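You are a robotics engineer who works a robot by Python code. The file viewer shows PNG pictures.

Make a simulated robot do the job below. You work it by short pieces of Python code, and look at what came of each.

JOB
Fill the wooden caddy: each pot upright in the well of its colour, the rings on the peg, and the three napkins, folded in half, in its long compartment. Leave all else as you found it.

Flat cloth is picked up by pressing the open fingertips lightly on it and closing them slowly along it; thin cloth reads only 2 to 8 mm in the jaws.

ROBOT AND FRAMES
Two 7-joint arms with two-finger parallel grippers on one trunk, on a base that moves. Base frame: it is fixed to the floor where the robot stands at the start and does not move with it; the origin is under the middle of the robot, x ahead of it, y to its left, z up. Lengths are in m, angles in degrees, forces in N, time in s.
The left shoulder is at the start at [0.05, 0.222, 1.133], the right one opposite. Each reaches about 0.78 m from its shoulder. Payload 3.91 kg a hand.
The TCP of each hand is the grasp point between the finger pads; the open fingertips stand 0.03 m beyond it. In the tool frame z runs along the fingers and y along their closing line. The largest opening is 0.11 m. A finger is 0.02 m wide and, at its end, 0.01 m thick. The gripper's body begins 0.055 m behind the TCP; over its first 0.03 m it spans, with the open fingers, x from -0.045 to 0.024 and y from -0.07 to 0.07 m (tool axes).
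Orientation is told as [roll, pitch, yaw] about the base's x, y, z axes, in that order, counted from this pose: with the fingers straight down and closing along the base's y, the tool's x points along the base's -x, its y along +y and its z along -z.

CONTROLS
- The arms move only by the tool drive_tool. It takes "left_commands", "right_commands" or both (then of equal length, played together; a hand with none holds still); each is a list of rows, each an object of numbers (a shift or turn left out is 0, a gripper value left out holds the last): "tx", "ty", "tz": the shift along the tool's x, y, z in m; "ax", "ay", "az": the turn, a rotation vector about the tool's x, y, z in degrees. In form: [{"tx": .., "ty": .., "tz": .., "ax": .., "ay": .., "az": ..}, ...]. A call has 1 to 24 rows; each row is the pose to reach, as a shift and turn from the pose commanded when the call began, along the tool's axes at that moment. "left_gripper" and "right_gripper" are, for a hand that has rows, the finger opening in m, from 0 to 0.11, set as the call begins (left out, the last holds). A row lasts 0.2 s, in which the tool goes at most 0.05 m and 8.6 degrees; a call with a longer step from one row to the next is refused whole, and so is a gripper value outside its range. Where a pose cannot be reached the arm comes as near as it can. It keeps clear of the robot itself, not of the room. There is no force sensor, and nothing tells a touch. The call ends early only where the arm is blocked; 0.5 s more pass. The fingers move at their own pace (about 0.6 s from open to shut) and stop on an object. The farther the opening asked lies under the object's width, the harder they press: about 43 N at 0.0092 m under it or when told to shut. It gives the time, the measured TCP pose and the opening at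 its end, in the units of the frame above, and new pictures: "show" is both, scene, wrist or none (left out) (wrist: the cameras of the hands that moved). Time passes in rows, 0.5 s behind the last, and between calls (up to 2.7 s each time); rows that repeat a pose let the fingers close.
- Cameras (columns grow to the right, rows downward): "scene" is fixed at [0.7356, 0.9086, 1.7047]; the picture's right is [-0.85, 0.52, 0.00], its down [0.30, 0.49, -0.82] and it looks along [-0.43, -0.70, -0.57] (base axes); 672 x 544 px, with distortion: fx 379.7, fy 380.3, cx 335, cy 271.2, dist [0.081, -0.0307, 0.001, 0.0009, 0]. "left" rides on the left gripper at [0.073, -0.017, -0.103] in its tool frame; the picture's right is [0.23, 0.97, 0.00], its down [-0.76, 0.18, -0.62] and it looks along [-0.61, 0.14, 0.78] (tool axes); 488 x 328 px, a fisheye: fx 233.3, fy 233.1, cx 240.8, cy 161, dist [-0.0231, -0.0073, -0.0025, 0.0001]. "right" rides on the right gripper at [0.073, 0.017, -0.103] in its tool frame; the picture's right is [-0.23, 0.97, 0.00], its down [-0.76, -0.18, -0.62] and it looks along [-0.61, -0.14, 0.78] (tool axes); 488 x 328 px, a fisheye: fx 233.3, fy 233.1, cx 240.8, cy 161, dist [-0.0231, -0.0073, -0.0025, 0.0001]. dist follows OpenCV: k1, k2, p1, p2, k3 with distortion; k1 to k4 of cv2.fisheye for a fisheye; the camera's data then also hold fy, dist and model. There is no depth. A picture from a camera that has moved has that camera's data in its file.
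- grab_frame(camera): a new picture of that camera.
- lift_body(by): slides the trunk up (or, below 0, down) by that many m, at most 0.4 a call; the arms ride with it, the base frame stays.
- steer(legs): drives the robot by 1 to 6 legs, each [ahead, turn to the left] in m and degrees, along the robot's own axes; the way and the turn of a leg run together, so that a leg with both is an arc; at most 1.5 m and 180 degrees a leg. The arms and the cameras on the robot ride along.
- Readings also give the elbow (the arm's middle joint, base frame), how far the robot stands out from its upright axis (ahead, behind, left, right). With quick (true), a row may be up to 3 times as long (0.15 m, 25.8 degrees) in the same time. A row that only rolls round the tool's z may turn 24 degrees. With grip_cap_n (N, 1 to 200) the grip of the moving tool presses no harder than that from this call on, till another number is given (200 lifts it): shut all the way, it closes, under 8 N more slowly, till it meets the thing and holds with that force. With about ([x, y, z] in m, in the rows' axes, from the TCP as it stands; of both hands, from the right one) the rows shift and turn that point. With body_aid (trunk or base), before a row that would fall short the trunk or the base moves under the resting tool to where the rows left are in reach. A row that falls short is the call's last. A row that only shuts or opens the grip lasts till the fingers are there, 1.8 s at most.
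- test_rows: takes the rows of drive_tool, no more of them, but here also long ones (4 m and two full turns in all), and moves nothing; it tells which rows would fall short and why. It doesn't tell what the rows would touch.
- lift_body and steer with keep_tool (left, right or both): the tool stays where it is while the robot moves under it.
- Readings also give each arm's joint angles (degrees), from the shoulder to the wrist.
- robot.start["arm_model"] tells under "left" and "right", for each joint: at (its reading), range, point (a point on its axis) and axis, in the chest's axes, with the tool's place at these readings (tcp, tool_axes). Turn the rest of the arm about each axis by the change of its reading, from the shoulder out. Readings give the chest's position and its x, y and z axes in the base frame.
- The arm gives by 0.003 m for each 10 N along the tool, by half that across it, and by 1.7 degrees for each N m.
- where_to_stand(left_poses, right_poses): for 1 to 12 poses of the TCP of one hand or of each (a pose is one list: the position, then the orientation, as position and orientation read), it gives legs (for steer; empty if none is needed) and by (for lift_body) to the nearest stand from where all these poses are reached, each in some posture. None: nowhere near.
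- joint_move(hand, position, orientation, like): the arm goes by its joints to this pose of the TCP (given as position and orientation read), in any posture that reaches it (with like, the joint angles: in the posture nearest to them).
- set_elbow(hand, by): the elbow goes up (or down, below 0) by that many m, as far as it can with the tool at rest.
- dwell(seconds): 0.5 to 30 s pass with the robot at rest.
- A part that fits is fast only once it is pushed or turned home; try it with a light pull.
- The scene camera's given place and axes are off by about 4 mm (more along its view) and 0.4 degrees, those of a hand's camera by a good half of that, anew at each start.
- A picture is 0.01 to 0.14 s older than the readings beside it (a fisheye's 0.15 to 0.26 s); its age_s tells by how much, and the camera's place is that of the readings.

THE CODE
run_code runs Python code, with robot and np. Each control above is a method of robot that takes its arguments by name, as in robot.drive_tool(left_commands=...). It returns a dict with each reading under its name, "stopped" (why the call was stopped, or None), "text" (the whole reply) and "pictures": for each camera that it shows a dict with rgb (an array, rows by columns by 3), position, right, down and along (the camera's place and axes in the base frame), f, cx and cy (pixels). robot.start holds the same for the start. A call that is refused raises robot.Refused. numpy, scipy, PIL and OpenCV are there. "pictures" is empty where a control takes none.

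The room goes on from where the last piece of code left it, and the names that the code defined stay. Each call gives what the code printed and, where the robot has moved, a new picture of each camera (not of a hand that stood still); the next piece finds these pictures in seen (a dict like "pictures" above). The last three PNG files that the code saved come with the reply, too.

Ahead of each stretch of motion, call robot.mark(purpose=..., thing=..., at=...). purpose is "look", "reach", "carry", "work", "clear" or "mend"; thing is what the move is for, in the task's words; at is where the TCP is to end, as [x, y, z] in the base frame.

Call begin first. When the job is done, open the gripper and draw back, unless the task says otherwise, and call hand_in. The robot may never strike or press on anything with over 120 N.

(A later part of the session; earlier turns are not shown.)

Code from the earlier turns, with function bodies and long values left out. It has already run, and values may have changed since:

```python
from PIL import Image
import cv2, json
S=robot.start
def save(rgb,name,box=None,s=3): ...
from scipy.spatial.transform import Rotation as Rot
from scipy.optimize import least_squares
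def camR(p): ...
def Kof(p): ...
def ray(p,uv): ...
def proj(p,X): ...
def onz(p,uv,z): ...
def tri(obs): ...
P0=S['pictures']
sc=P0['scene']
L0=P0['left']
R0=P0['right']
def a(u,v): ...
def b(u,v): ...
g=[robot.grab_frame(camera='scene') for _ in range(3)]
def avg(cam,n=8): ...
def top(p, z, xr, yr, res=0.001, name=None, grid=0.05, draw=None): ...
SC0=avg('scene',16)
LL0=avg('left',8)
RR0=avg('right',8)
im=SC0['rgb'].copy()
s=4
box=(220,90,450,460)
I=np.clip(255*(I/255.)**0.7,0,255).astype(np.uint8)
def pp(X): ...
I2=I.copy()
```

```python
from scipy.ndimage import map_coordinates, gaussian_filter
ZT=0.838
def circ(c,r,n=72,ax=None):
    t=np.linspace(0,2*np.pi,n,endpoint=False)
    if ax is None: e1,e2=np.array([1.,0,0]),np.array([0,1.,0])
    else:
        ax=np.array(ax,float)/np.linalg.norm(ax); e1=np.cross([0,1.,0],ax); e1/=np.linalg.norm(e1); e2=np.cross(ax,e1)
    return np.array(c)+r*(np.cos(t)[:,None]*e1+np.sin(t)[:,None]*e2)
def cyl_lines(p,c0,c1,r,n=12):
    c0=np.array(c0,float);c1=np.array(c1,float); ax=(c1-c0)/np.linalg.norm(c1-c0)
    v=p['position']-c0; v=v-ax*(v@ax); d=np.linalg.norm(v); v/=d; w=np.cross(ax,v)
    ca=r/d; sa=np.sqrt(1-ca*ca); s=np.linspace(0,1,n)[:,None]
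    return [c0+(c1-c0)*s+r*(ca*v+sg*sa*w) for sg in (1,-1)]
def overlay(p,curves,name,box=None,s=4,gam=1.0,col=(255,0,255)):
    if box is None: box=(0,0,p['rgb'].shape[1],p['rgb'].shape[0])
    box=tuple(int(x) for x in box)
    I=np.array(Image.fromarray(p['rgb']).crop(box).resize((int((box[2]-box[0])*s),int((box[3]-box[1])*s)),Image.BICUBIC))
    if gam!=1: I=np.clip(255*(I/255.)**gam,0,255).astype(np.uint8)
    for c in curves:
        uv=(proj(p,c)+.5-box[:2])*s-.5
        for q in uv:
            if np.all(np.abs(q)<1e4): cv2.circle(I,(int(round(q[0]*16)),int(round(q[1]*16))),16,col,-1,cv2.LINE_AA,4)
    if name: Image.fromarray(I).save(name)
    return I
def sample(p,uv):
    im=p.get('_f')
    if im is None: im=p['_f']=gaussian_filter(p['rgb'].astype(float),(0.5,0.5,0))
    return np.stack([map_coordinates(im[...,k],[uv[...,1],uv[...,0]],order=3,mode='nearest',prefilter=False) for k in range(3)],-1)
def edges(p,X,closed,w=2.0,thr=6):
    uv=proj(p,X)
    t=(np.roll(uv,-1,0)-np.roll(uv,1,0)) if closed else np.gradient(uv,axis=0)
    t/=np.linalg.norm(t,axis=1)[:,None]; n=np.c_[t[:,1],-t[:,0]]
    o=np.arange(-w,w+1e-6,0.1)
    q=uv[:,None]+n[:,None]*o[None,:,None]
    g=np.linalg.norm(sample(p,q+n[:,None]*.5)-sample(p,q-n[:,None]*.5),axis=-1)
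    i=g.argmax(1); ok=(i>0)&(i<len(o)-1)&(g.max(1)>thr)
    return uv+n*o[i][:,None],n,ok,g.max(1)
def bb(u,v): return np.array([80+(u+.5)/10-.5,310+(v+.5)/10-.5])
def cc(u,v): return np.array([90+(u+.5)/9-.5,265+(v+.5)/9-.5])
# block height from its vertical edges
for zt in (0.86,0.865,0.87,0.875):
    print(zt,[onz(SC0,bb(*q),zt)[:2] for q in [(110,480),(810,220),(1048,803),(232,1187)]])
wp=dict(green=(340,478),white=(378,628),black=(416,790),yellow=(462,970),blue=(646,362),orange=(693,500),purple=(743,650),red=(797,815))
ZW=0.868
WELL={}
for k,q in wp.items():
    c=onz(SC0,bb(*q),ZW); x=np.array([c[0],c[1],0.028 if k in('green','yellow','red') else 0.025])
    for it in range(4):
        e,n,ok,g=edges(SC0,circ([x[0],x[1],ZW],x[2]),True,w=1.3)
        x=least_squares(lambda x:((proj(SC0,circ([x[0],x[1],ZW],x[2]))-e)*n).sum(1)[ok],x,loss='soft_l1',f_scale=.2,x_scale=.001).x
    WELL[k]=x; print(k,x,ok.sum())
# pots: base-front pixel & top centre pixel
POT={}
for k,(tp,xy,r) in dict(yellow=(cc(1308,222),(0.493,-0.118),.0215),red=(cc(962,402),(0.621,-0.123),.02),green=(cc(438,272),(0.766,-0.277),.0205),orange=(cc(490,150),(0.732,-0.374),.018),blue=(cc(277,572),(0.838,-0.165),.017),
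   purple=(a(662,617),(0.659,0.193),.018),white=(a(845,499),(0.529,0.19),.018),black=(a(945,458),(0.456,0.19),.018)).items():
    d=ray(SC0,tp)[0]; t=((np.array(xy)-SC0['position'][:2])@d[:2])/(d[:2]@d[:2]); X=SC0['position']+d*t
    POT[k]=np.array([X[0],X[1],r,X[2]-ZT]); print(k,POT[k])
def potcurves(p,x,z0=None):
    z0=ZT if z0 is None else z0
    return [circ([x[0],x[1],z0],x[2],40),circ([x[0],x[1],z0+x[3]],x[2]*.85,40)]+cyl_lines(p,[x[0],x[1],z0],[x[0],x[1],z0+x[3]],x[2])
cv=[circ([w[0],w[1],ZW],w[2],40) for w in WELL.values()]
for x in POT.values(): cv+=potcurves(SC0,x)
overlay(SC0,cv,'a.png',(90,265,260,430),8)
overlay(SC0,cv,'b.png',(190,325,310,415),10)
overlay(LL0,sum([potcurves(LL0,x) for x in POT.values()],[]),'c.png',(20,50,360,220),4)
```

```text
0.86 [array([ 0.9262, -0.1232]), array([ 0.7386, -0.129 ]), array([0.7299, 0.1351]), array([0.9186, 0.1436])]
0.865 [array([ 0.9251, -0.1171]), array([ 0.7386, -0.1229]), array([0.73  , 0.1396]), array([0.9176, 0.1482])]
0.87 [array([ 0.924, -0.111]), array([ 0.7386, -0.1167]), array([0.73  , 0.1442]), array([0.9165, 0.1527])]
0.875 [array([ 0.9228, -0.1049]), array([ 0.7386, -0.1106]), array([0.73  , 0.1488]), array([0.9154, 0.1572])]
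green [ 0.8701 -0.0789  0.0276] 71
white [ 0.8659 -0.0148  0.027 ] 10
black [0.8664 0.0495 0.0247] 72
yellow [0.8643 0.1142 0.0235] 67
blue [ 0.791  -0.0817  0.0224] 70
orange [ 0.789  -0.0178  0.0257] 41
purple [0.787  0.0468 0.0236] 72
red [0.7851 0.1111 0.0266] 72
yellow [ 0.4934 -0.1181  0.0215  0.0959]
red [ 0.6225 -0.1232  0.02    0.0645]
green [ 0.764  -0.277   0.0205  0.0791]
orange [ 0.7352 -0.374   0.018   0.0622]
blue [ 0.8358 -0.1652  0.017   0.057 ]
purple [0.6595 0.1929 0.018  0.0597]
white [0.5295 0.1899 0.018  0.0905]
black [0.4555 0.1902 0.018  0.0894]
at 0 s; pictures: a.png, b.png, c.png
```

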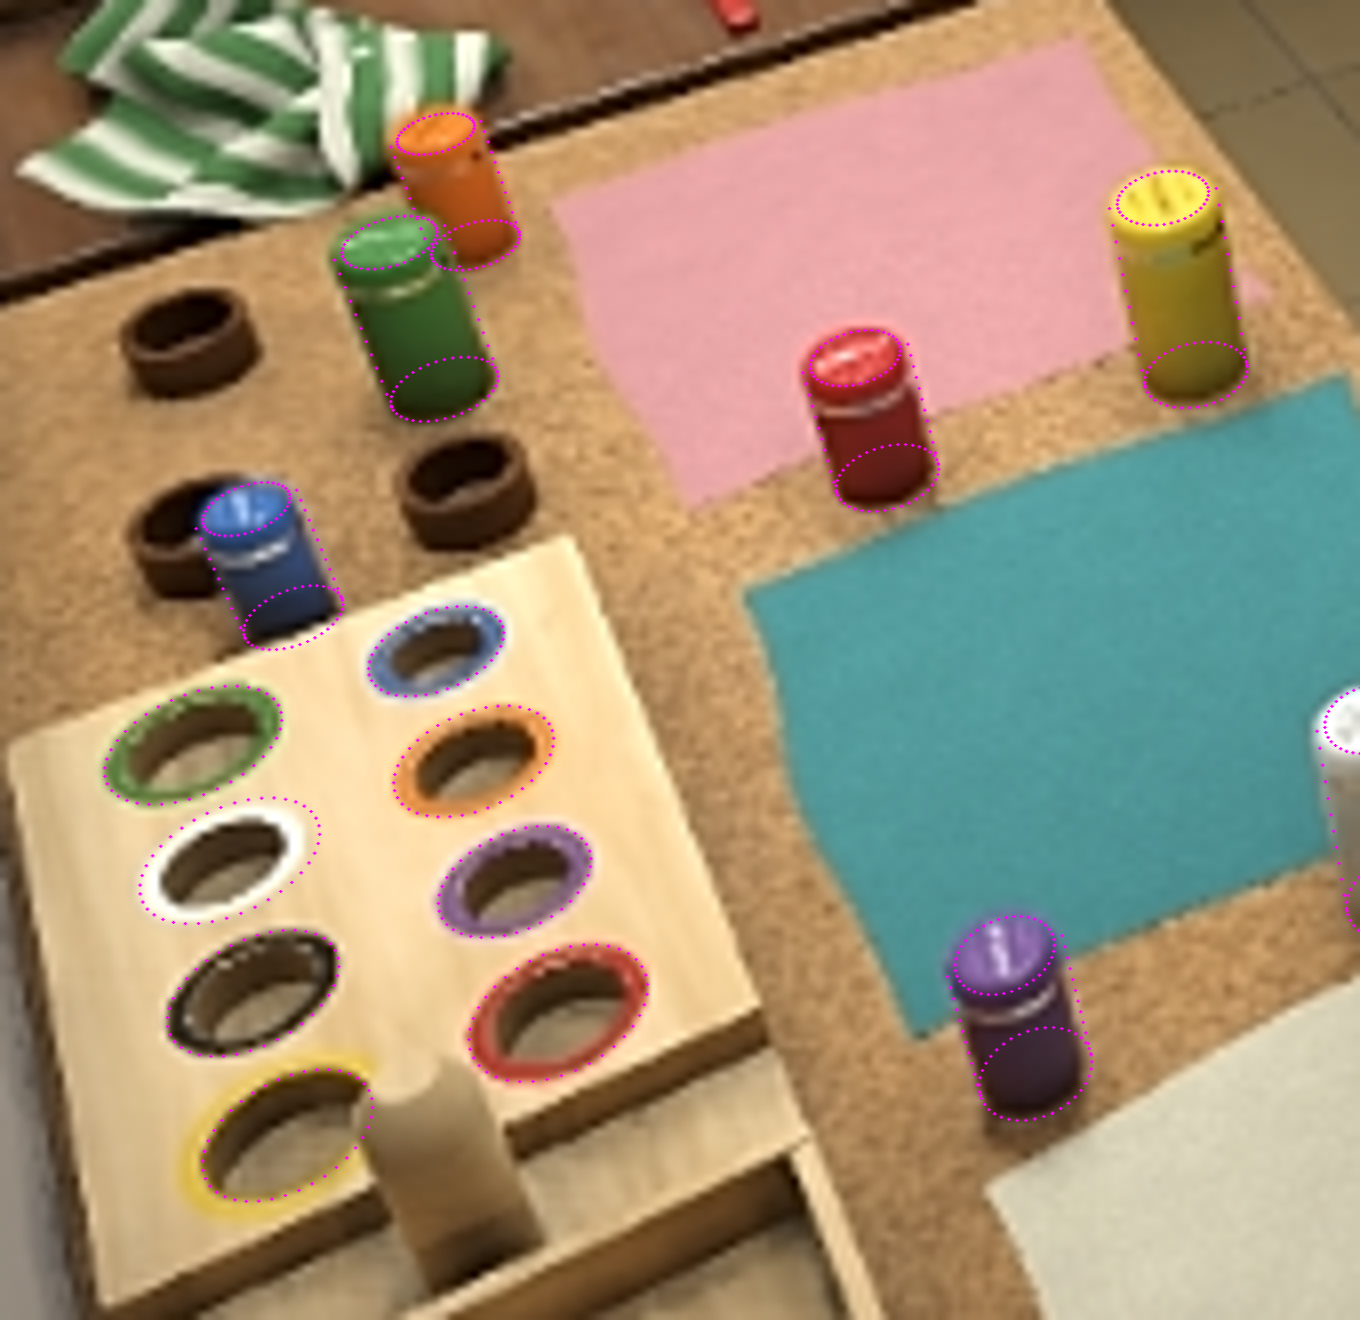

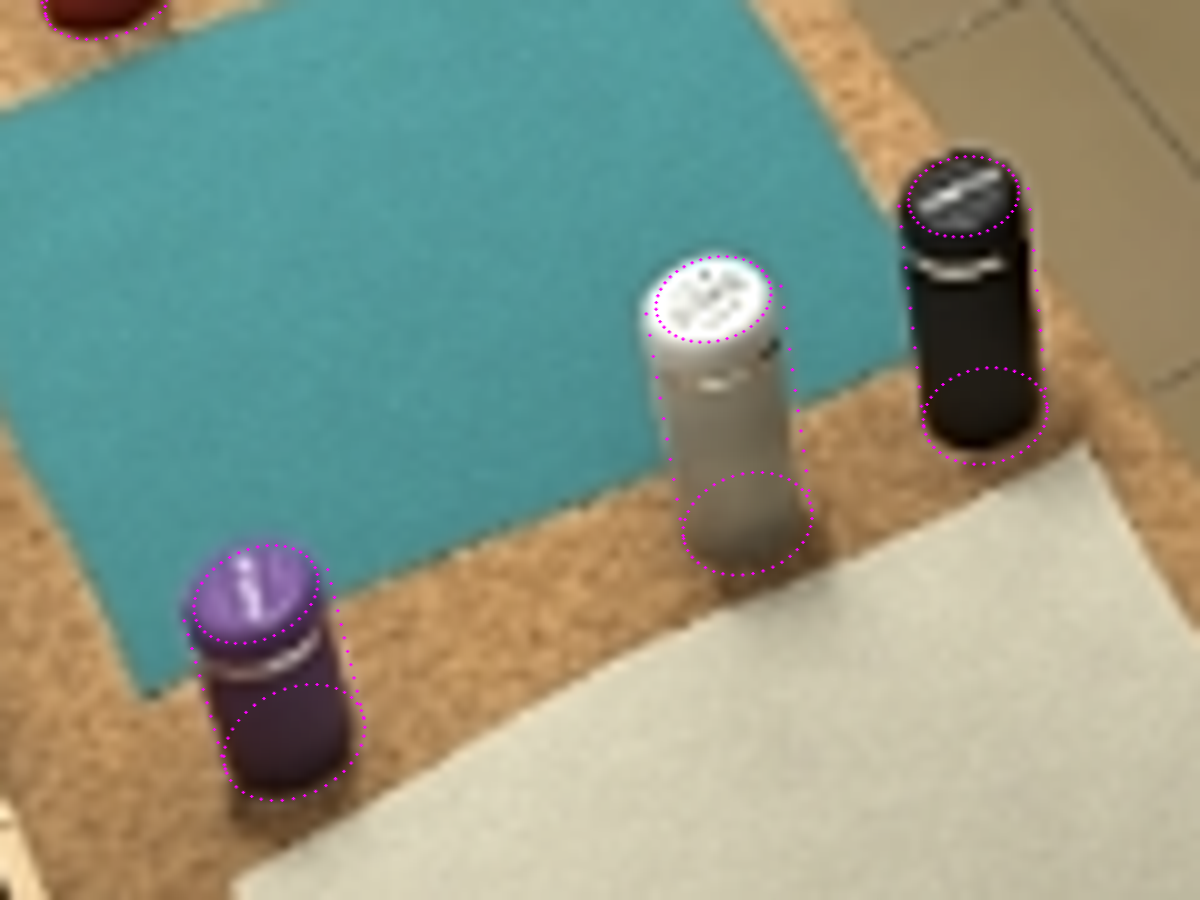

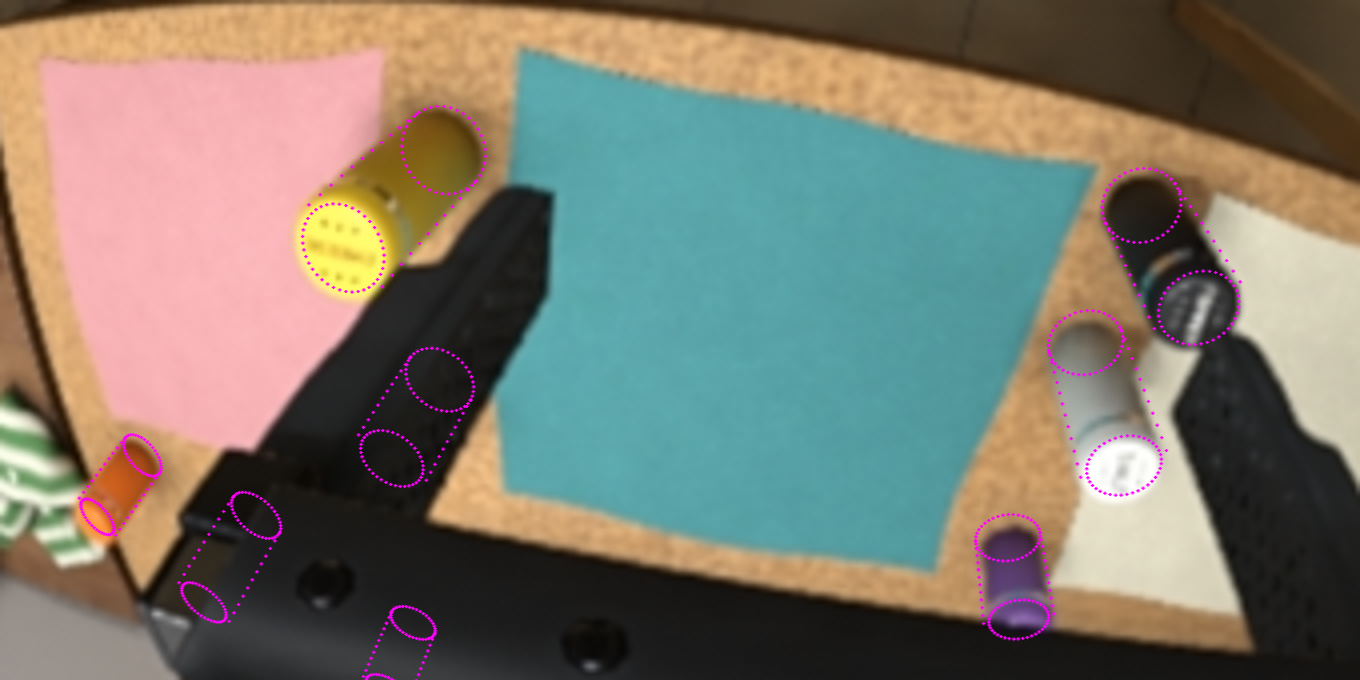

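```python
from scipy.spatial.transform import Slerp
from scipy.interpolate import PchipInterpolator
RD=np.diag([-1.,1,-1])
def ori(r,p,y): return Rot.from_euler('xyz',[r,p,y],degrees=True).as_matrix()@RD
def rpy(R): return Rot.from_matrix(R@RD).as_euler('xyz',degrees=True)
def TY(tilt,yaw): return ori(0,-tilt,yaw)
ST=dict(S)
def pose(h,st=None):
    st=ST if st is None else st
    return np.array(st[h+'_position'],float),ori(*st[h+'_orientation'])
def row(p0,R0,p,R):
    t=R0.T@(np.array(p)-p0); w=Rot.from_matrix(R0.T@R).as_rotvec(degrees=True)
    return dict(tx=float(t[0]),ty=float(t[1]),tz=float(t[2]),ax=float(w[0]),ay=float(w[1]),az=float(w[2]))
AM=S['arm_model']
def fk(h,q):
    m=AM[h]; R=np.eye(3); t=np.zeros(3); pts=[]
    for i in range(7):
        P=np.array(m['point'][i]); pts.append(R@P+t)
        Ri=Rot.from_rotvec(np.array(m['axis'][i])/np.linalg.norm(m['axis'][i])*np.radians(q[i]-m['at'][i])).as_matrix()
        t=R@(P-Ri@P)+t; R=R@Ri
    return R@np.array(m['tcp'])+t, R@np.array(m['tool_axes']).T, pts
def tochest(p,R,base):
    Rb=Rot.from_euler('z',base[2],degrees=True).as_matrix(); z=base[3] if len(base)>3 else 1.133
    return Rb.T@(np.array(p)-[base[0],base[1],z]),Rb.T@R
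def ik(h,p,R,base,q0=None):
    pc,Rc=tochest(p,R,base); rg=np.array(AM[h]['range']); q0=np.array(AM[h]['at'] if q0 is None else q0,float)
    def f(q):
        a_,b_,_=fk(h,q); return np.r_[(a_-pc)*1000,Rot.from_matrix(b_@Rc.T).as_rotvec(degrees=True)*3,(q-q0)*0.004,np.maximum(0,15-np.minimum(q-rg[:,0],rg[:,1]-q))*.03]
    r=least_squares(f,np.clip(q0,rg[:,0]+.1,rg[:,1]-.1),bounds=(rg[:,0],rg[:,1]))
    return r.x,np.linalg.norm(r.fun[:6]),np.minimum(r.x-rg[:,0],rg[:,1]-r.x).min(),fk(h,r.x)[2][3]
def test(h,poses,base=None):
    p0,R0=pose(h); rows=[]
    bx=ST['robot x, y, heading']; Rb=Rot.from_euler('z',bx[2],degrees=True).as_matrix()
    for p,R in poses:
        if base is not None:
            pc,Rc=tochest(p,R,base); p=Rb@pc+np.array(ST['chest position']); R=Rb@Rc
        rows.append(row(p0,R0,p,R))
    return robot.test_rows(**{h+'_commands':rows})['text']
B=(0.27,0,0)
for h,nm,p,t,y in [('left','black pick',(0.456,.19,.915),15,-10),('right','yellow pick',(0.493,-.118,.92),25,10)]:
    q,e,m,el=ik(h,p,TY(t,y),(0,0,0)); print(h,nm,q.round(),round(e,1),round(m),el,test(h,[(np.add(p,[0,0,.1]),TY(t,y)),(p,TY(t,y))]))
for h,nm,p,t,y in [('left','black well',(0.866,.05,.93),15,-15),('right','yellow well',(0.864,.114,.93),25,30),('right','yellow well',(0.864,.114,.93),30,30),
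  ('left','white pick',(0.529,.19,.915),15,-60),('left','white pick',(0.529,.19,.915),15,-20),('left','white pick',(0.529,.19,.915),0,-20),('left','white well',(0.868,-.015,.93),15,-20),('left','purple',(0.66,.19,.895),10,-10),
  ('right','red pick',(0.62,-.123,.90),15,15),('right','red well',(0.785,.111,.91),15,30),('right','green well',(0.87,-.079,.92),15,10),('right','ring3',(0.85,-.35,.875),25,0),('right','peg',(0.83,.17,.93),30,35),('right','peg',(0.83,.17,.96),30,35),('left','ring1',(0.768,-.19,.875),25,-40),('left','ring2',(0.86,-.22,.875),35,-40)]:
    q,e,m,el=ik(h,p,TY(t,y),B); print(h,nm,t,y,q.round(),round(e,1),round(m),el,test(h,[(np.add(p,[0,0,.07]),TY(t,y)),(p,TY(t,y))],B))
```

```text
left black pick [ 108.   47. -119.  112.   83.  -62.   56.] 0.0 28 [0.2583 0.4278 0.0576] every row is in reach
right yellow pick [  71.   38.  -75.  108. -124.   84. -123.] 0.0 31 [ 0.2861 -0.3886 -0.0747] every row is in reach
left black well 15 -15 [ 100.   10. -113.   62.  100.  -64.   35.] 0.0 33 [0.3433 0.2561 0.0424] every row is in reach
right yellow well 25 30 [  84.  -11.  -84.   43. -109.   67. -154.] 0.0 12 [ 0.337  -0.1457 -0.0286] every row is in reach
right yellow well 30 30 [  82.   -7.  -83.   51. -116.   65. -149.] 0.0 16 [ 0.3402 -0.1658 -0.0399] every row is in reach
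left white pick 15 -60 [ 71.  73. -80. 144.  83. -76.  10.] 21.4 0 [ 0.1521  0.5008 -0.0307] left hand would fall short: row 1, 2 (row 1: joint 4 at its end (1 is at the shoulder); short by 0.041 m and 11.0 degrees; the last pose is in reach with the trunk moved by 0.1 m; with body_aid the robot looks for a place from which the rows are in reach)
left white pick 15 -20 [ 73.  64. -81. 144.  76. -87.  59.] 36.2 0 [ 0.1916  0.4816 -0.0407] left hand would fall short: row 1, 2 (row 1: joint 4 at its end (1 is at the shoulder); short by 0.05 m and 6.0 degrees; the last pose is in reach with the trunk moved by -0.2 m; with body_aid the robot looks for a place from which the rows are in reach)
left white pick 0 -20 [ 85.  61. -93. 144.  84. -88.  63.] 4.0 0 [ 0.2115  0.4725 -0.0154] left hand would fall short: row 1, 2 (row 1: joint 4 at its end (1 is at the shoulder); short by 0.007 m and 1.0 degrees; the last pose is in reach with the trunk moved by 0.05 m; with body_aid the robot looks for a place from which the rows are in reach)
left white well 15 -20 [  97.   -1. -112.   50.  103.  -65.   30.] 0.0 22 [0.3456 0.1974 0.0314] every row is in reach
left purple 10 -10 [ 107.   51. -121.  123.   80.  -65.   63.] 0.0 21 [0.2454 0.4421 0.0496] every row is in reach
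right red pick 15 15 [  64.   45.  -75.  133. -120.   94. -112.] 0.0 11 [ 0.2558 -0.4174 -0.0926] every row is in reach
right red well 15 30 [  80.   -6.  -83.   61. -111.   80. -143.] 0.0 17 [ 0.3399 -0.17   -0.0473] right hand would fall short: row 1, 2 (row 1: the arm would meet the other arm; short by 0.17 m and 15.0 degrees; the last pose is in reach with the trunk moved by 0.05 m; with body_aid the robot looks for a place from which the rows are in reach)
right green well 15 10 [  80.   15.  -78.   63. -111.   82. -143.] 0.0 29 [ 0.3388 -0.2822 -0.0446] every row is in reach
right ring3 25 0 [  66.   53.  -70.   80. -115.   65. -153.] 0.0 19 [ 0.2292 -0.4499 -0.0711] every row is in reach
right peg 30 35 [  83.  -14.  -87.   49. -113.   63. -149.] 0.0 9 [ 0.3323 -0.1312 -0.0324] right hand would fall short: row 1, 2 (row 1: the arm would meet the other arm; short by 0.227 m and 22.0 degrees; the last pose is in reach with the trunk moved by 0.05 m; with body_aid the robot looks for a place from which the rows are in reach)
right peg 30 35 [  87.  -14.  -86.   50. -111.   65. -149.] 0.0 9 [ 0.3341 -0.1323 -0.0152] right hand would fall short: row 1, 2 (row 1: the arm would meet the other arm; short by 0.215 m and 21.0 degrees; the last pose is in reach with the trunk moved by 0.1 m; with body_aid the robot looks for a place from which the rows are in reach)
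left ring1 25 -40 [  85.  -15. -102.   56.   76.  -58.   38.] 0.0 8 [ 0.3301  0.1239 -0.0291] every row is in reach
left ring2 35 -40 [ 76. -23. -90.  30.  68. -45.  19.] 18.0 0 [ 0.3087  0.0875 -0.0627] left hand would fall short: row 1, 2 (row 1: joint 2 at its end (1 is at the shoulder); short by 0.024 m and 3.0 degrees; no clear posture reaches the last pose from here; it does with the base 0.1 m ahead and 0.0 to the left; with body_aid the robot looks for a place from which the rows are in reach)
at 0 s; pictures: scene
```

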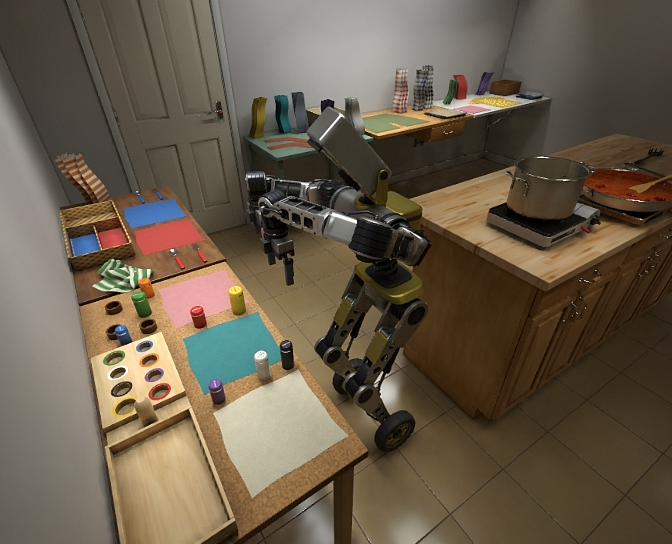

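```python
def ony(p,uv,y):
    d=ray(p,uv)[0]; return p['position']+d*(y-p['position'][1])/d[1]
def rr(u,v): return np.array([220+(u+.5)/4-.5,90+(v+.5)/4-.5])
print('wheel',[onz(SC0,rr(710,1375),z) for z in (0.1,0.12)])
for y in (0.17,0.19,0.21):
    print(y,'hip',ony(SC0,rr(785,905),y),'knee',ony(SC0,rr(583,1222),y),'thigh front',ony(SC0,rr(735,890),y),ony(SC0,rr(695,960),y),ony(SC0,rr(675,1000),y),'pelvis',ony(SC0,rr(705,850),y-.03))
B=(0.27,0.10,0)
for h,nm,p,t,y in [('left','black well',(0.866,.05,.93),20,-25),('left','black well',(0.866,.05,1.0),20,-25),('right','yellow well',(0.864,.114,.93),20,20),
  ('right','white pick',(0.529,.19,.915),15,30),('right','white pick',(0.529,.19,.915),15,45),('right','white well',(0.868,-.015,.93),15,10),('left','purple',(0.66,.19,.895),15,-20),('left','purple well',(0.787,.047,.91),15,-25),
  ('right','red pick',(0.62,-.123,.90),10,0),('right','red well',(0.785,.111,.91),10,20),('right','green well',(0.87,-.079,.92),15,0),('right','orange',(0.735,-.374,.90),15,-15),('right','ring3',(0.85,-.35,.875),15,-15),('right','peg',(0.83,.17,.93),15,25),('right','peg',(0.83,.17,.96),15,25)]:
    q,e,m,el=ik(h,p,TY(t,y),B); print(h,nm,t,y,q.round(),round(e,1),round(m),el)
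```

```text
wheel [array([-0.0368,  0.1899,  0.1   ]), array([-0.0271,  0.1988,  0.12  ])]
0.17 hip [-0.0641  0.17    0.7759] knee [0.1445 0.17   0.4691] thigh front [0.0005 0.17   0.823 ] [0.0379 0.17   0.7582] [0.0565 0.17   0.7186] pelvis [0.0128 0.14   0.8523]
0.19 hip [-0.0425  0.19    0.801 ] knee [0.1605 0.19   0.5026] thigh front [0.0204 0.19   0.8469] [0.0568 0.19   0.7838] [0.0749 0.19   0.7453] pelvis [0.0316 0.16   0.8745]
0.21 hip [-0.0208  0.21    0.8262] knee [0.1765 0.21   0.536 ] thigh front [0.0403 0.21   0.8708] [0.0757 0.21   0.8094] [0.0933 0.21   0.772 ] pelvis [0.0504 0.18   0.8967]
left black well 20 -25 [  97.   -4. -112.   51.  100.  -60.   30.] 0.0 19 [0.3443 0.1852 0.0308]
left black well 20 -25 [ 104.   -3. -109.   50.  104.  -67.   27.] 0.0 20 [0.3389 0.1864 0.0651]
right yellow well 20 20 [  82.    5.  -80.   59. -113.   77. -146.] 0.0 26 [ 0.3458 -0.2276 -0.0387]
right white pick 15 30 [  73.   -2.  -87.  118. -118.  100.  -94.] 0.0 15 [ 0.3348 -0.1933 -0.084 ]
right white pick 15 45 [  73.    1.  -86.  120. -118.   96. -110.] 0.0 19 [ 0.3355 -0.2064 -0.0853]
right white well 15 10 [  80.   21.  -77.   67. -111.   83. -145.] 0.0 27 [ 0.3315 -0.3113 -0.0431]
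left purple 15 -20 [ 104.   34. -116.  122.   75.  -63.   72.] 0.0 22 [0.3027 0.3717 0.0528]
left purple well 15 -25 [ 100.    2. -113.   73.   96.  -61.   46.] 0.0 25 [0.3446 0.2123 0.0455]
right red pick 10 0 [  61.   63.  -69.  133. -112.   91. -114.] 0.0 11 [ 0.1859 -0.4795 -0.0658]
right red well 10 20 [  78.    9.  -80.   75. -110.   88. -136.] 0.0 27 [ 0.3417 -0.2507 -0.0559]
right green well 15 0 [  79.   28.  -76.   70. -112.   83. -140.] 0.0 32 [ 0.3166 -0.3468 -0.0489]
right orange 15 -15 [  63.   76.  -67.   90. -103.   74. -151.] 0.0 21 [ 0.1329 -0.5069 -0.0327]
right ring3 15 -15 [  74.   51.  -76.   57. -105.   72. -159.] 0.0 13 [ 0.2447 -0.4424 -0.0509]
right peg 15 25 [  83.   -4.  -81.   54. -109.   81. -147.] 0.0 19 [ 0.3438 -0.1826 -0.0334]
right peg 15 25 [  86.   -4.  -80.   55. -108.   84. -147.] 0.0 19 [ 0.3451 -0.1822 -0.0178]
at 0 s; pictures: none, as the robot has not moved
```

```python
LOG=[]
CMD={h:pose(h) for h in('left','right')}
def upd(r):
    global ST
    ST={**ST,**{k:v for k,v in r.items() if k!='pictures'}}
    return r
def show(r=None):
    for h in('left','right'):
        print(h,ST[h+'_position'],ST[h+'_orientation'],'open',ST[h+'_opening'],'q',ST[h+'_joint angles'],'elb',ST[h+'_elbow'])
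    print('t',ST['t'],'base',ST['robot x, y, heading'],'chest',ST['chest position'],'stopped',ST['stopped'])
def dense(p0,R0,wps,rad=0.04,N=400):
    P=[np.array(p0)]+[np.array(w[0],float) for w in wps]; Q=[R0]+[w[1] for w in wps]
    seg=[max(np.linalg.norm(P[i+1]-P[i]),np.degrees(Rot.from_matrix(Q[i].T@Q[i+1]).magnitude())*0.05/8.6*.8,1e-5) for i in range(len(P)-1)]
    s=np.r_[0,np.cumsum(seg)]; V=np.array([np.r_[p,Rot.from_matrix(q@Q[0].T).as_rotvec()] for p,q in zip(P,Q)])
    u=np.linspace(0,s[-1],N); D=np.stack([np.interp(u,s,V[:,k]) for k in range(6)],1)
    for i in range(1,len(P)-1):   # round the corners
        r=min(rad,seg[i-1]*.5,seg[i]*.5); m=np.abs(u-s[i])<r; t=((u[m]-s[i]+r)/(2*r))[:,None]
        A=V[i]+(V[i-1]-V[i])*r/seg[i-1]; C=V[i]+(V[i+1]-V[i])*r/seg[i]
        D[m]=(1-t)**2*A+2*t*(1-t)*V[i]+t*t*C
    return D
def cost(D,v,w):
    dp=np.linalg.norm(np.diff(D[:,:3],axis=0),axis=1); Rr=Rot.from_rotvec(D[:,3:])
    da=np.degrees((Rr[1:]*Rr[:-1].inv()).magnitude())
    return np.r_[0,np.cumsum(np.maximum(np.maximum(dp/v,da/w),1e-9))]
def prof(n,ramp=2.0):
    k=np.arange(n)+.5; ramp=min(ramp,n/2); sp=np.minimum(1,np.minimum(k/ramp+.12,(n-k)/ramp+.05)); return np.cumsum(sp)/sp.sum(), sp.max()/sp.sum()
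def plan(moves,v=0.046,w=8.0,rad=0.04,start=None,n=None,ramp=2.0):
    Ds={};Cs={};st={}
    for h,wps in moves.items():
        st[h]=start[h] if start and h in start else pose(h)
        Ds[h]=dense(*st[h],wps,rad); Cs[h]=cost(Ds[h],v,w)
    tot=max(c[-1] for c in Cs.values())
    if n is None:
        n=1
        while prof(n,ramp)[1]*tot>1: n+=1
    f=prof(n,ramp)[0]; out={}
    for h in moves:
        D=np.stack([np.interp(f*Cs[h][-1],Cs[h],Ds[h][:,k]) for k in range(6)],1)
        out[h]=[(d[:3],Rot.from_rotvec(d[3:]).as_matrix()@st[h][1]) for d in D]
    return st,out
def run(st,out,grip=None,hold=0,cap=None,dry=False,showp='none',check=True,**kw):
    args={}
    for h in out:
        args[h+'_commands']=[row(*st[h],*st[h])]*hold+[row(*st[h],p,R) for p,R in out[h]]
    n=len(args[h+'_commands'])
    if n>24: raise Exception('too many rows %d'%n)
    if check or dry:
        t=robot.test_rows(**args)['text']
        if dry or 'every row is in reach' not in t or 'short' in t:
            print(n,'rows:',t)
            if dry: return
            raise Exception('not run')
    for h,g in (grip or {}).items(): args[h+'_gripper']=float(g)
    if cap: args['grip_cap_n']=cap
    r=upd(robot.drive_tool(show=showp,**args,**kw))
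    for h in out:
        CMD[h]=out[h][-1]; p,R=pose(h)
        print(h,n,'rows; err mm',((p-CMD[h][0])*1000).round(1),'deg',Rot.from_matrix(R@CMD[h][1].T).as_rotvec(degrees=True).round(1),'open',ST[h+'_opening'])
    if r['stopped']: print('STOPPED',r['stopped'])
    LOG.append(r['text']); return r
def go(moves,grip=None,hold=0,cap=None,dry=False,check=True,**kw):
    st,out=plan(moves,**kw); return run(st,out,grip,hold,cap,dry,check=check)
def grip(g,cap=None):
    args={}
    for h,x in g.items(): args[h+'_commands']=[dict(tx=0.)]; args[h+'_gripper']=float(x)
    if cap: args['grip_cap_n']=cap
    r=upd(robot.drive_tool(**args)); print({h:ST[h+'_opening'] for h in g},r['stopped']); return r
def mark(purpose,thing,at): robot.mark(purpose=purpose,thing=thing,at=[round(float(x),4) for x in at])
UP=np.array([0,0,1.])
def tcp_for(G,R): return np.array(G,float)-0.010*R[:,2]
Rb_=TY(20,-15); Ry_=TY(20,10)
gb=tcp_for([0.4560,0.1895,ZT+0.089-0.02],Rb_); gy=tcp_for([0.4935,-0.118,ZT+0.095-0.02],Ry_)
mark('reach','black pot and yellow pot',gb+0.065*UP)
go({'left':[(gb+[-0.01,-0.01,0.11],Rb_),(gb+0.065*UP,Rb_)],'right':[(gy+[-0.02,-0.01,0.095],Ry_),(gy+0.065*UP,Ry_)]},grip={'left':0.07,'right':0.078})
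show()
V={}
V['L1']=avg('left',4);V['R1']=avg('right',4)
overlay(V['L1'],sum([potcurves(V['L1'],x) for x in POT.values()],[]),'a.png',None,3)
overlay(V['R1'],sum([potcurves(V['R1'],x) for x in POT.values()],[]),'b.png',None,3)
```

```text
left 7 rows; err mm [-1.4  0.  -1.9] deg [-0.1  0.  -0.1] open 0.0698
right 7 rows; err mm [-1.  -0.1 -0.7] deg [ 0.  -0.1 -0.1] open 0.0781
left [0.4513, 0.1904, 0.9795] [-0.1, -20.0, -15.1] open 0.0698 q [113.6, 52.3, -113.1, 117.0, 85.4, -66.6, 50.2] elb [0.2321, 0.4447, 1.2043]
right [0.4891, -0.1187, 0.9867] [0.0, -20.1, 9.9] open 0.0781 q [85.1, 36.8, -77.7, 105.3, -108.2, 89.2, -123.3] elb [0.2968, -0.384, 1.1173]
t 1.9 base [0.0006, -0.0006, -0.1] chest [0.0009, -0.0005, 1.1329] stopped None
at 2 s; pictures: scene, right, left, a.png, b.png
```

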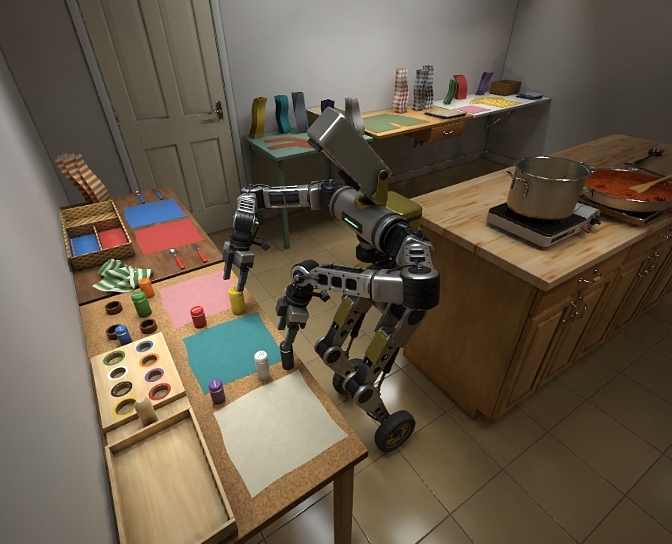

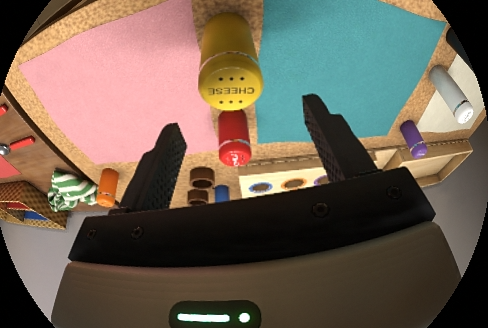

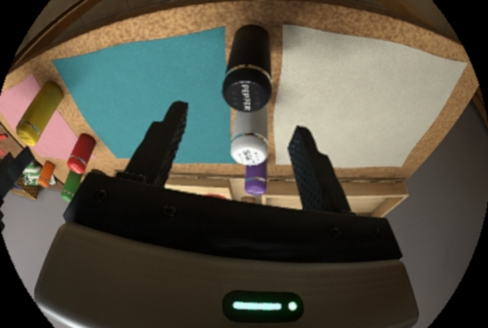

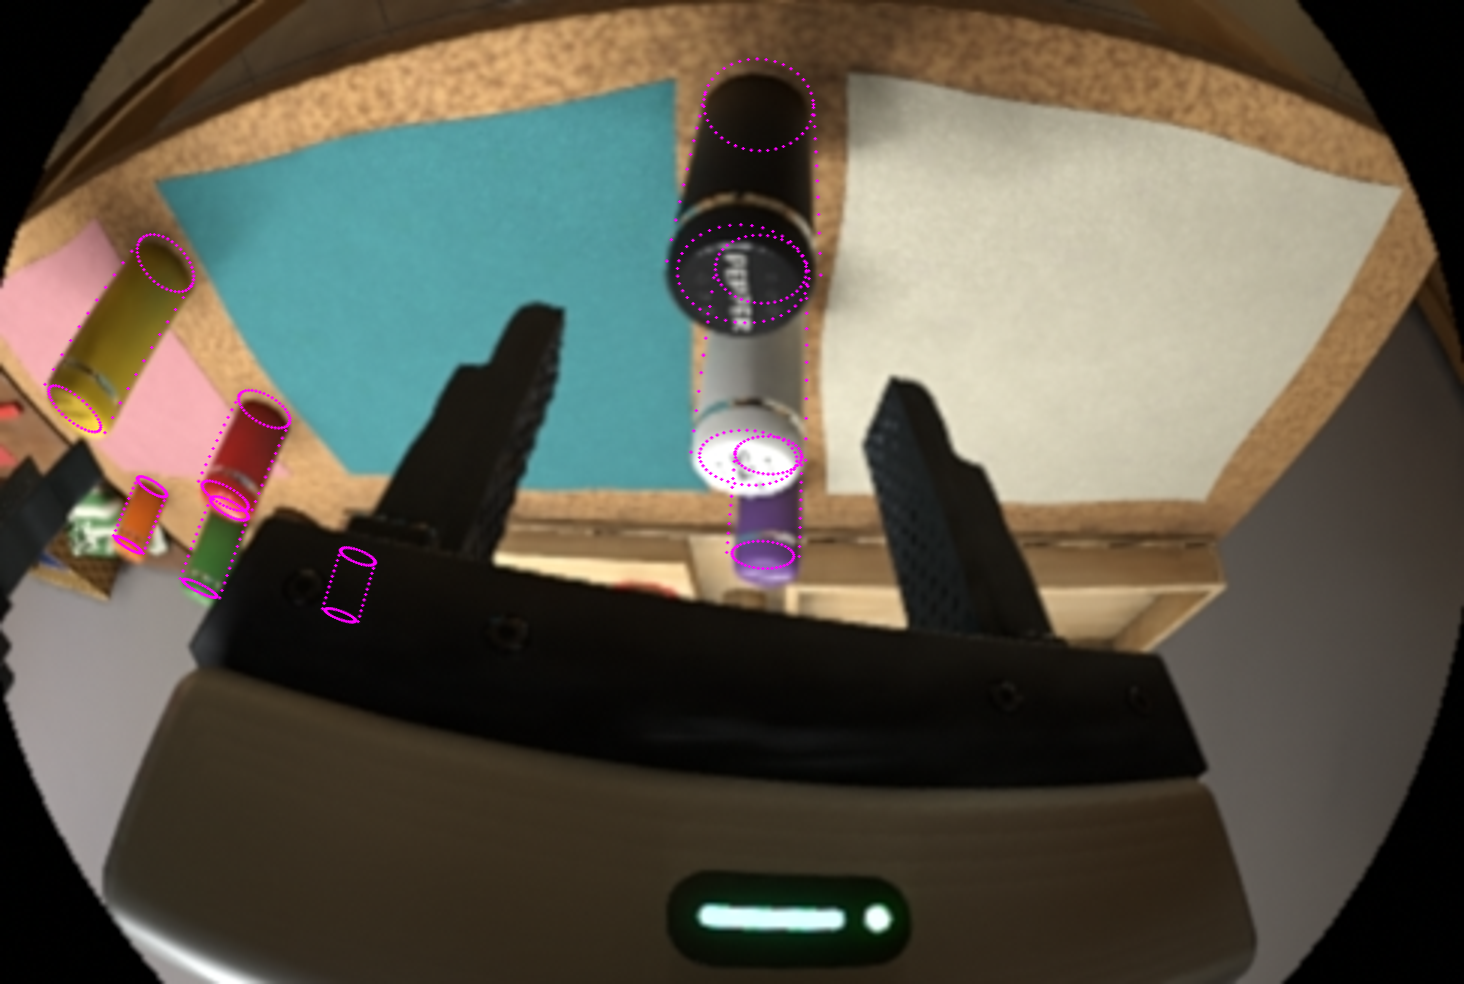

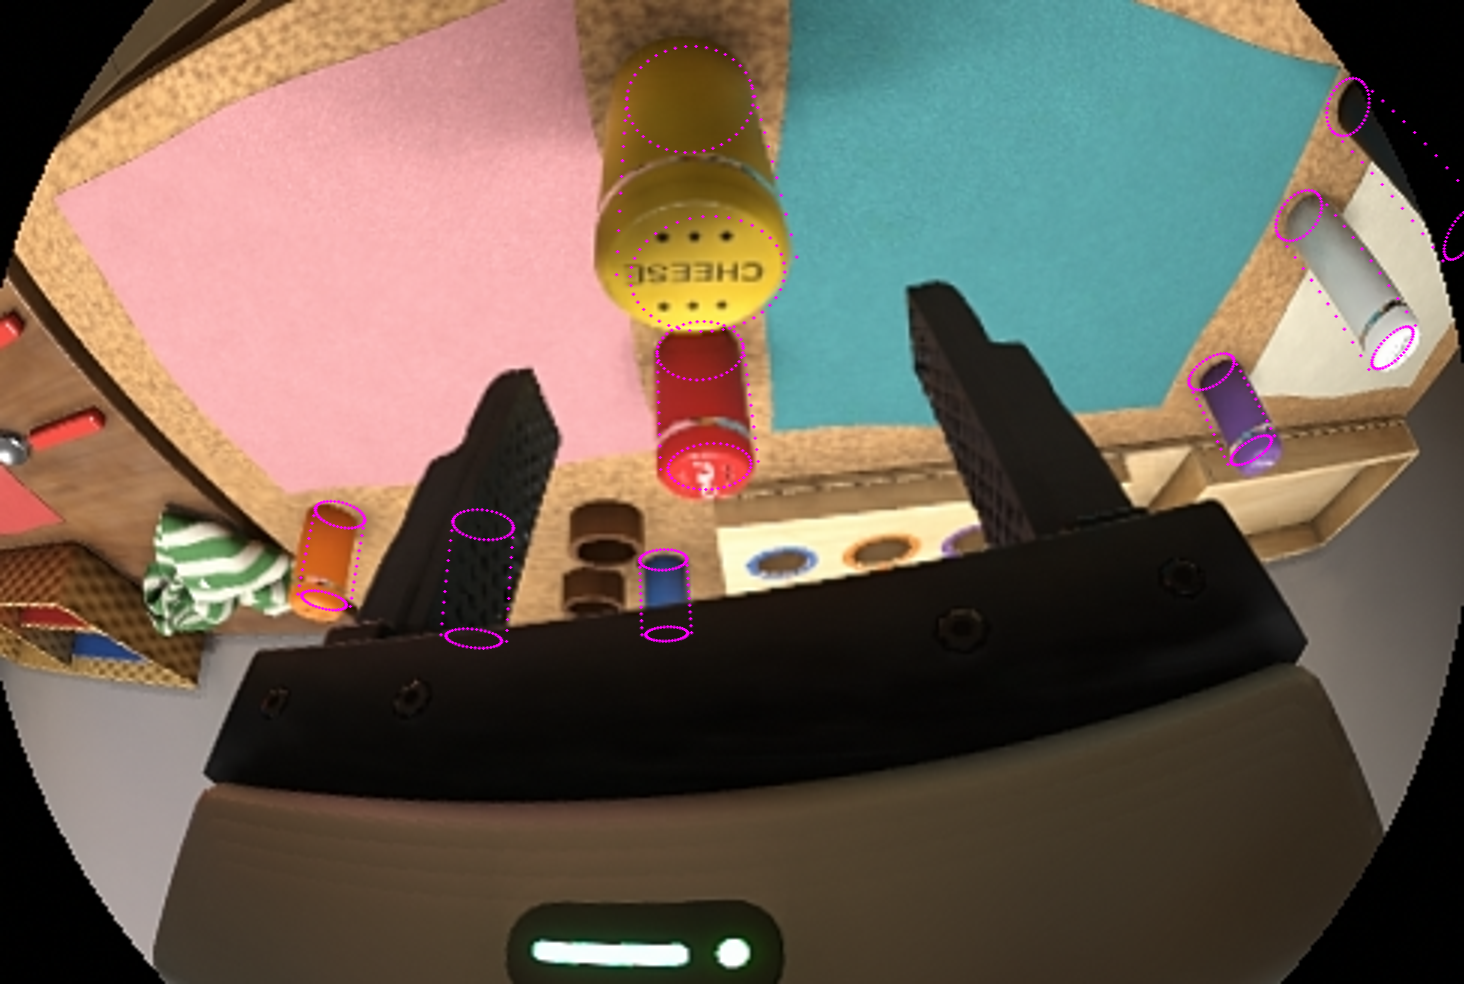

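```python
CAL={'scene':np.zeros(6),'left':np.zeros(6),'right':np.zeros(6)}  # shift (cam axes, m), turn (cam axes, rad)
def fix(p,cam,c=None,extra=None):
    c=CAL[cam] if c is None else c
    if extra is not None: c=c+extra
    R=camR(p); q=dict(p); q['position']=p['position']+R@c[:3]; R2=R@Rot.from_rotvec(c[3:]).as_matrix()
    q['right'],q['down'],q['along']=R2.T; return q
VW={'S0':(SC0,'scene'),'L0':(LL0,'left'),'R0':(RR0,'right'),'L1':(V['L1'],'left'),'R1':(V['R1'],'right')}
def rect(p,z,xr,yr,res):
    xs=np.arange(xr[0],xr[1],res); ys=np.arange(yr[0],yr[1],res); X,Y=np.meshgrid(xs,ys,indexing='ij')
    W=np.c_[X.ravel(),Y.ravel(),np.full(X.size,z)]
    uv=proj(p,W).astype(np.float32); u=uv[:,0].reshape(X.shape); v=uv[:,1].reshape(X.shape)
    im=cv2.remap(p['rgb'],u,v,cv2.INTER_CUBIC).astype(np.float32)
    H,Wd=p['rgb'].shape[:2]; ok=(u>2)&(v>2)&(u<Wd-3)&(v<H-3)&(((W-p['position'])@p['along']).reshape(X.shape)>0.02)
    return im,ok,xs,ys
def cork(im):
    g=cv2.GaussianBlur(im,(0,0),1.5)+1; r,gr,b_=g[...,0],g[...,1],g[...,2]
    return (r/gr>1.15)&(r/gr<1.6)&(gr/b_>1.25)&(gr/b_<2.1)&(r>70)
def match(pa,pb,z,res=0.001,hw=13,sr=7,step=12,thr=.62):
    out=[]; I=[]
    for p in (pa,pb):
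        im,ok,xs,ys=rect(p,z,(0.40,0.95),(-0.45,0.53),res); m=(cork(im)&ok).astype(np.float32)
        m=cv2.erode(m,np.ones((5,5)))
        g=np.log(im.sum(2)+30); num=cv2.GaussianBlur(g*m,(0,0),5)/(cv2.GaussianBlur(m,(0,0),5)+1e-3)
        I.append((cv2.GaussianBlur((g-num)*m,(0,0),1.3),m))
    for i in range(hw+sr,len(xs)-hw-sr,step):
        for j in range(hw+sr,len(ys)-hw-sr,step):
            if (I[0][1][i-hw:i+hw+1,j-hw:j+hw+1]*I[1][1][i-hw:i+hw+1,j-hw:j+hw+1]).mean()<.6: continue
            c=cv2.matchTemplate(I[1][0][i-hw-sr:i+hw+sr+1,j-hw-sr:j+hw+sr+1],I[0][0][i-hw:i+hw+1,j-hw:j+hw+1],cv2.TM_CCOEFF_NORMED)
            a_,b_=np.unravel_index(c.argmax(),c.shape)
            if c.max()<thr or a_ in(0,2*sr) or b_ in(0,2*sr): continue
            da=.5*(c[a_-1,b_]-c[a_+1,b_])/(c[a_-1,b_]-2*c[a_,b_]+c[a_+1,b_]); db=.5*(c[a_,b_-1]-c[a_,b_+1])/(c[a_,b_-1]-2*c[a_,b_]+c[a_,b_+1])
            A=np.array([xs[i],ys[j],z]); Bp=A+np.array([a_+da-sr,b_+db-sr,0])*res
            out.append(np.r_[proj(pa,A)[0],proj(pb,Bp)[0],A[:2],(Bp-A)[:2]])
    return np.array(out).reshape(-1,8)
import itertools
M={}
for ka,kb in itertools.combinations(VW,2):
    m=match(fix(*VW[ka]),fix(*VW[kb]),ZT); M[ka,kb]=m
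    print(ka,kb,len(m),np.median(m[:,6:],0)*1000 if len(m) else '',np.std(m[:,6:],0)*1000 if len(m) else '')
def crops(items,name,hw=14,s=12,gam=.6):
    T=[]
    for p,uv in items:
        u,v=int(round(uv[0])),int(round(uv[1]))
        I=np.array(Image.fromarray(p['rgb']).crop((u-hw,v-hw,u+hw+1,v+hw+1)).resize(((2*hw+1)*s,)*2,Image.BICUBIC)); I=np.clip(255*(I/255.)**gam,0,255).astype(np.uint8)
        q=(np.array(uv)-[u-hw,v-hw]+.5)*s-.5; cv2.circle(I,(int(q[0]),int(q[1])),2,(255,0,0),-1); I[:,0]=255;I[0]=255; T.append(I)
    while len(T)%4: T.append(T[0]*0)
    Image.fromarray(np.vstack([np.hstack(T[i:i+4]) for i in range(0,len(T),4)])).save(name)
def tipsW(st,h,xf=.01,zf=.03):
    p,R=pose(h,st); o=st[h+'_opening']/2
    return [p+R@[xf,-o,zf],p+R@[xf,o,zf]]
ST1=dict(ST)
it=[]
for k,st in [('L0',S),('L1',ST1),('R0',S),('R1',ST1)]:
    p,cam=VW[k]
    for X in tipsW(st,cam): it.append((p,proj(p,X)[0])); print(k,it[-1][1])
crops(it,'a.png')
```

```text
S0 L0 200 [2.5109 0.5409] [1.0152 3.2569]
S0 R0 51 [-1.8433  1.4789] [2.5679 3.459 ]
S0 L1 87 [ 4.3221 -1.9037] [2.0972 3.2951]
S0 R1 45 [0.9301 0.2641] [2.7814 3.9   ]
L0 R0 66 [-4.215   0.1581] [1.4186 3.0265]
L0 L1 134 [ 2.1078 -0.1428] [1.078  2.4513]
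L0 R1 80 [-3.3535 -4.2534] [2.662  4.3884]
R0 L1 37 [ 4.5232 -2.3804] [3.76   4.1122]
R0 R1 161 [-2.2489 -3.0105] [2.117  2.9702]
L1 R1 12 [-5.009   1.0755] [2.3958 3.6719]
L0 [157.4667  96.8152]
L0 [322.1434 130.9292]
L1 [190.121   98.5007]
L1 [296.578  120.6588]
R0 [159.7136 129.3608]
R0 [322.1367  95.3335]
R1 [180.1062 122.8847]
R1 [296.8001  98.309 ]
at 2 s; pictures: a.png
```

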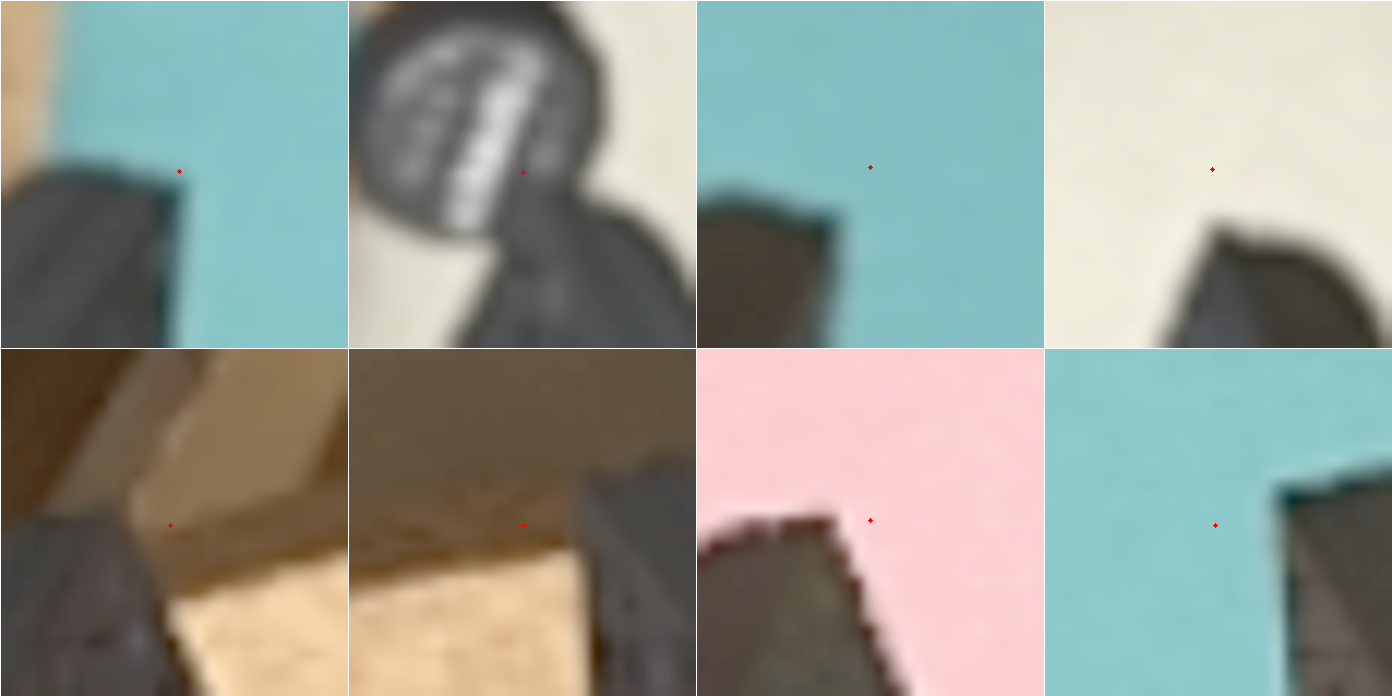

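```python
for k,st in [('L0',S),('L1',ST1),('R0',S),('R1',ST1)]:
    p,cam=VW[k]; t,R=pose(cam,st); print(k,R.T@(p['position']-t),(R.T@camR(p)).T.ravel(),p['age_s'])
for h in('left','right'):
    p=S['pictures'][h]; t,R=pose(h,S); print(R.T@(p['position']-t),p['position'],VW[h[0].upper()+'0'][0]['position'], seen[h]['position'],VW[h[0].upper()+'1'][0]['position'])
    print('fk',fk(h,ST[h+'_joint angles'])[0]+ST['chest position'],ST[h+'_position'])
```

```text
L0 [ 0.0732 -0.0163 -0.1008] [ 0.2277  0.9737  0.0009 -0.7622  0.1788 -0.6221 -0.6059  0.1409  0.7829] 0.19
L1 [ 0.0716 -0.0172 -0.1023] [ 0.2262  0.9741 -0.0018 -0.7615  0.1757 -0.6239 -0.6074  0.1425  0.7815] 0.191
R0 [ 0.073   0.0169 -0.1025] [-0.229   0.9734 -0.001  -0.7611 -0.1797 -0.6233 -0.6069 -0.1419  0.782 ] 0.199
R1 [ 0.0727  0.0173 -0.1045] [-0.2276  0.9738 -0.0012 -0.7629 -0.179  -0.6212 -0.6051 -0.1405  0.7836] 0.2
[ 0.0732 -0.0163 -0.1008] [0.3265 0.0453 1.2052] [0.3265 0.0453 1.2052] [0.3481 0.2006 1.0512] [0.3481 0.2006 1.0512]
fk [0.4528 0.1902 0.9802] [0.4513, 0.1904, 0.9795]
[ 0.073   0.0169 -0.1025] [ 0.2621 -0.2073  1.1577] [ 0.2621 -0.2073  1.1577] [ 0.3835 -0.1196  1.0598] [ 0.3835 -0.1196  1.0598]
fk [ 0.4893 -0.1187  0.9871] [0.4891, -0.1187, 0.9867]
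at 2 s; pictures: none, as the robot has not moved
```

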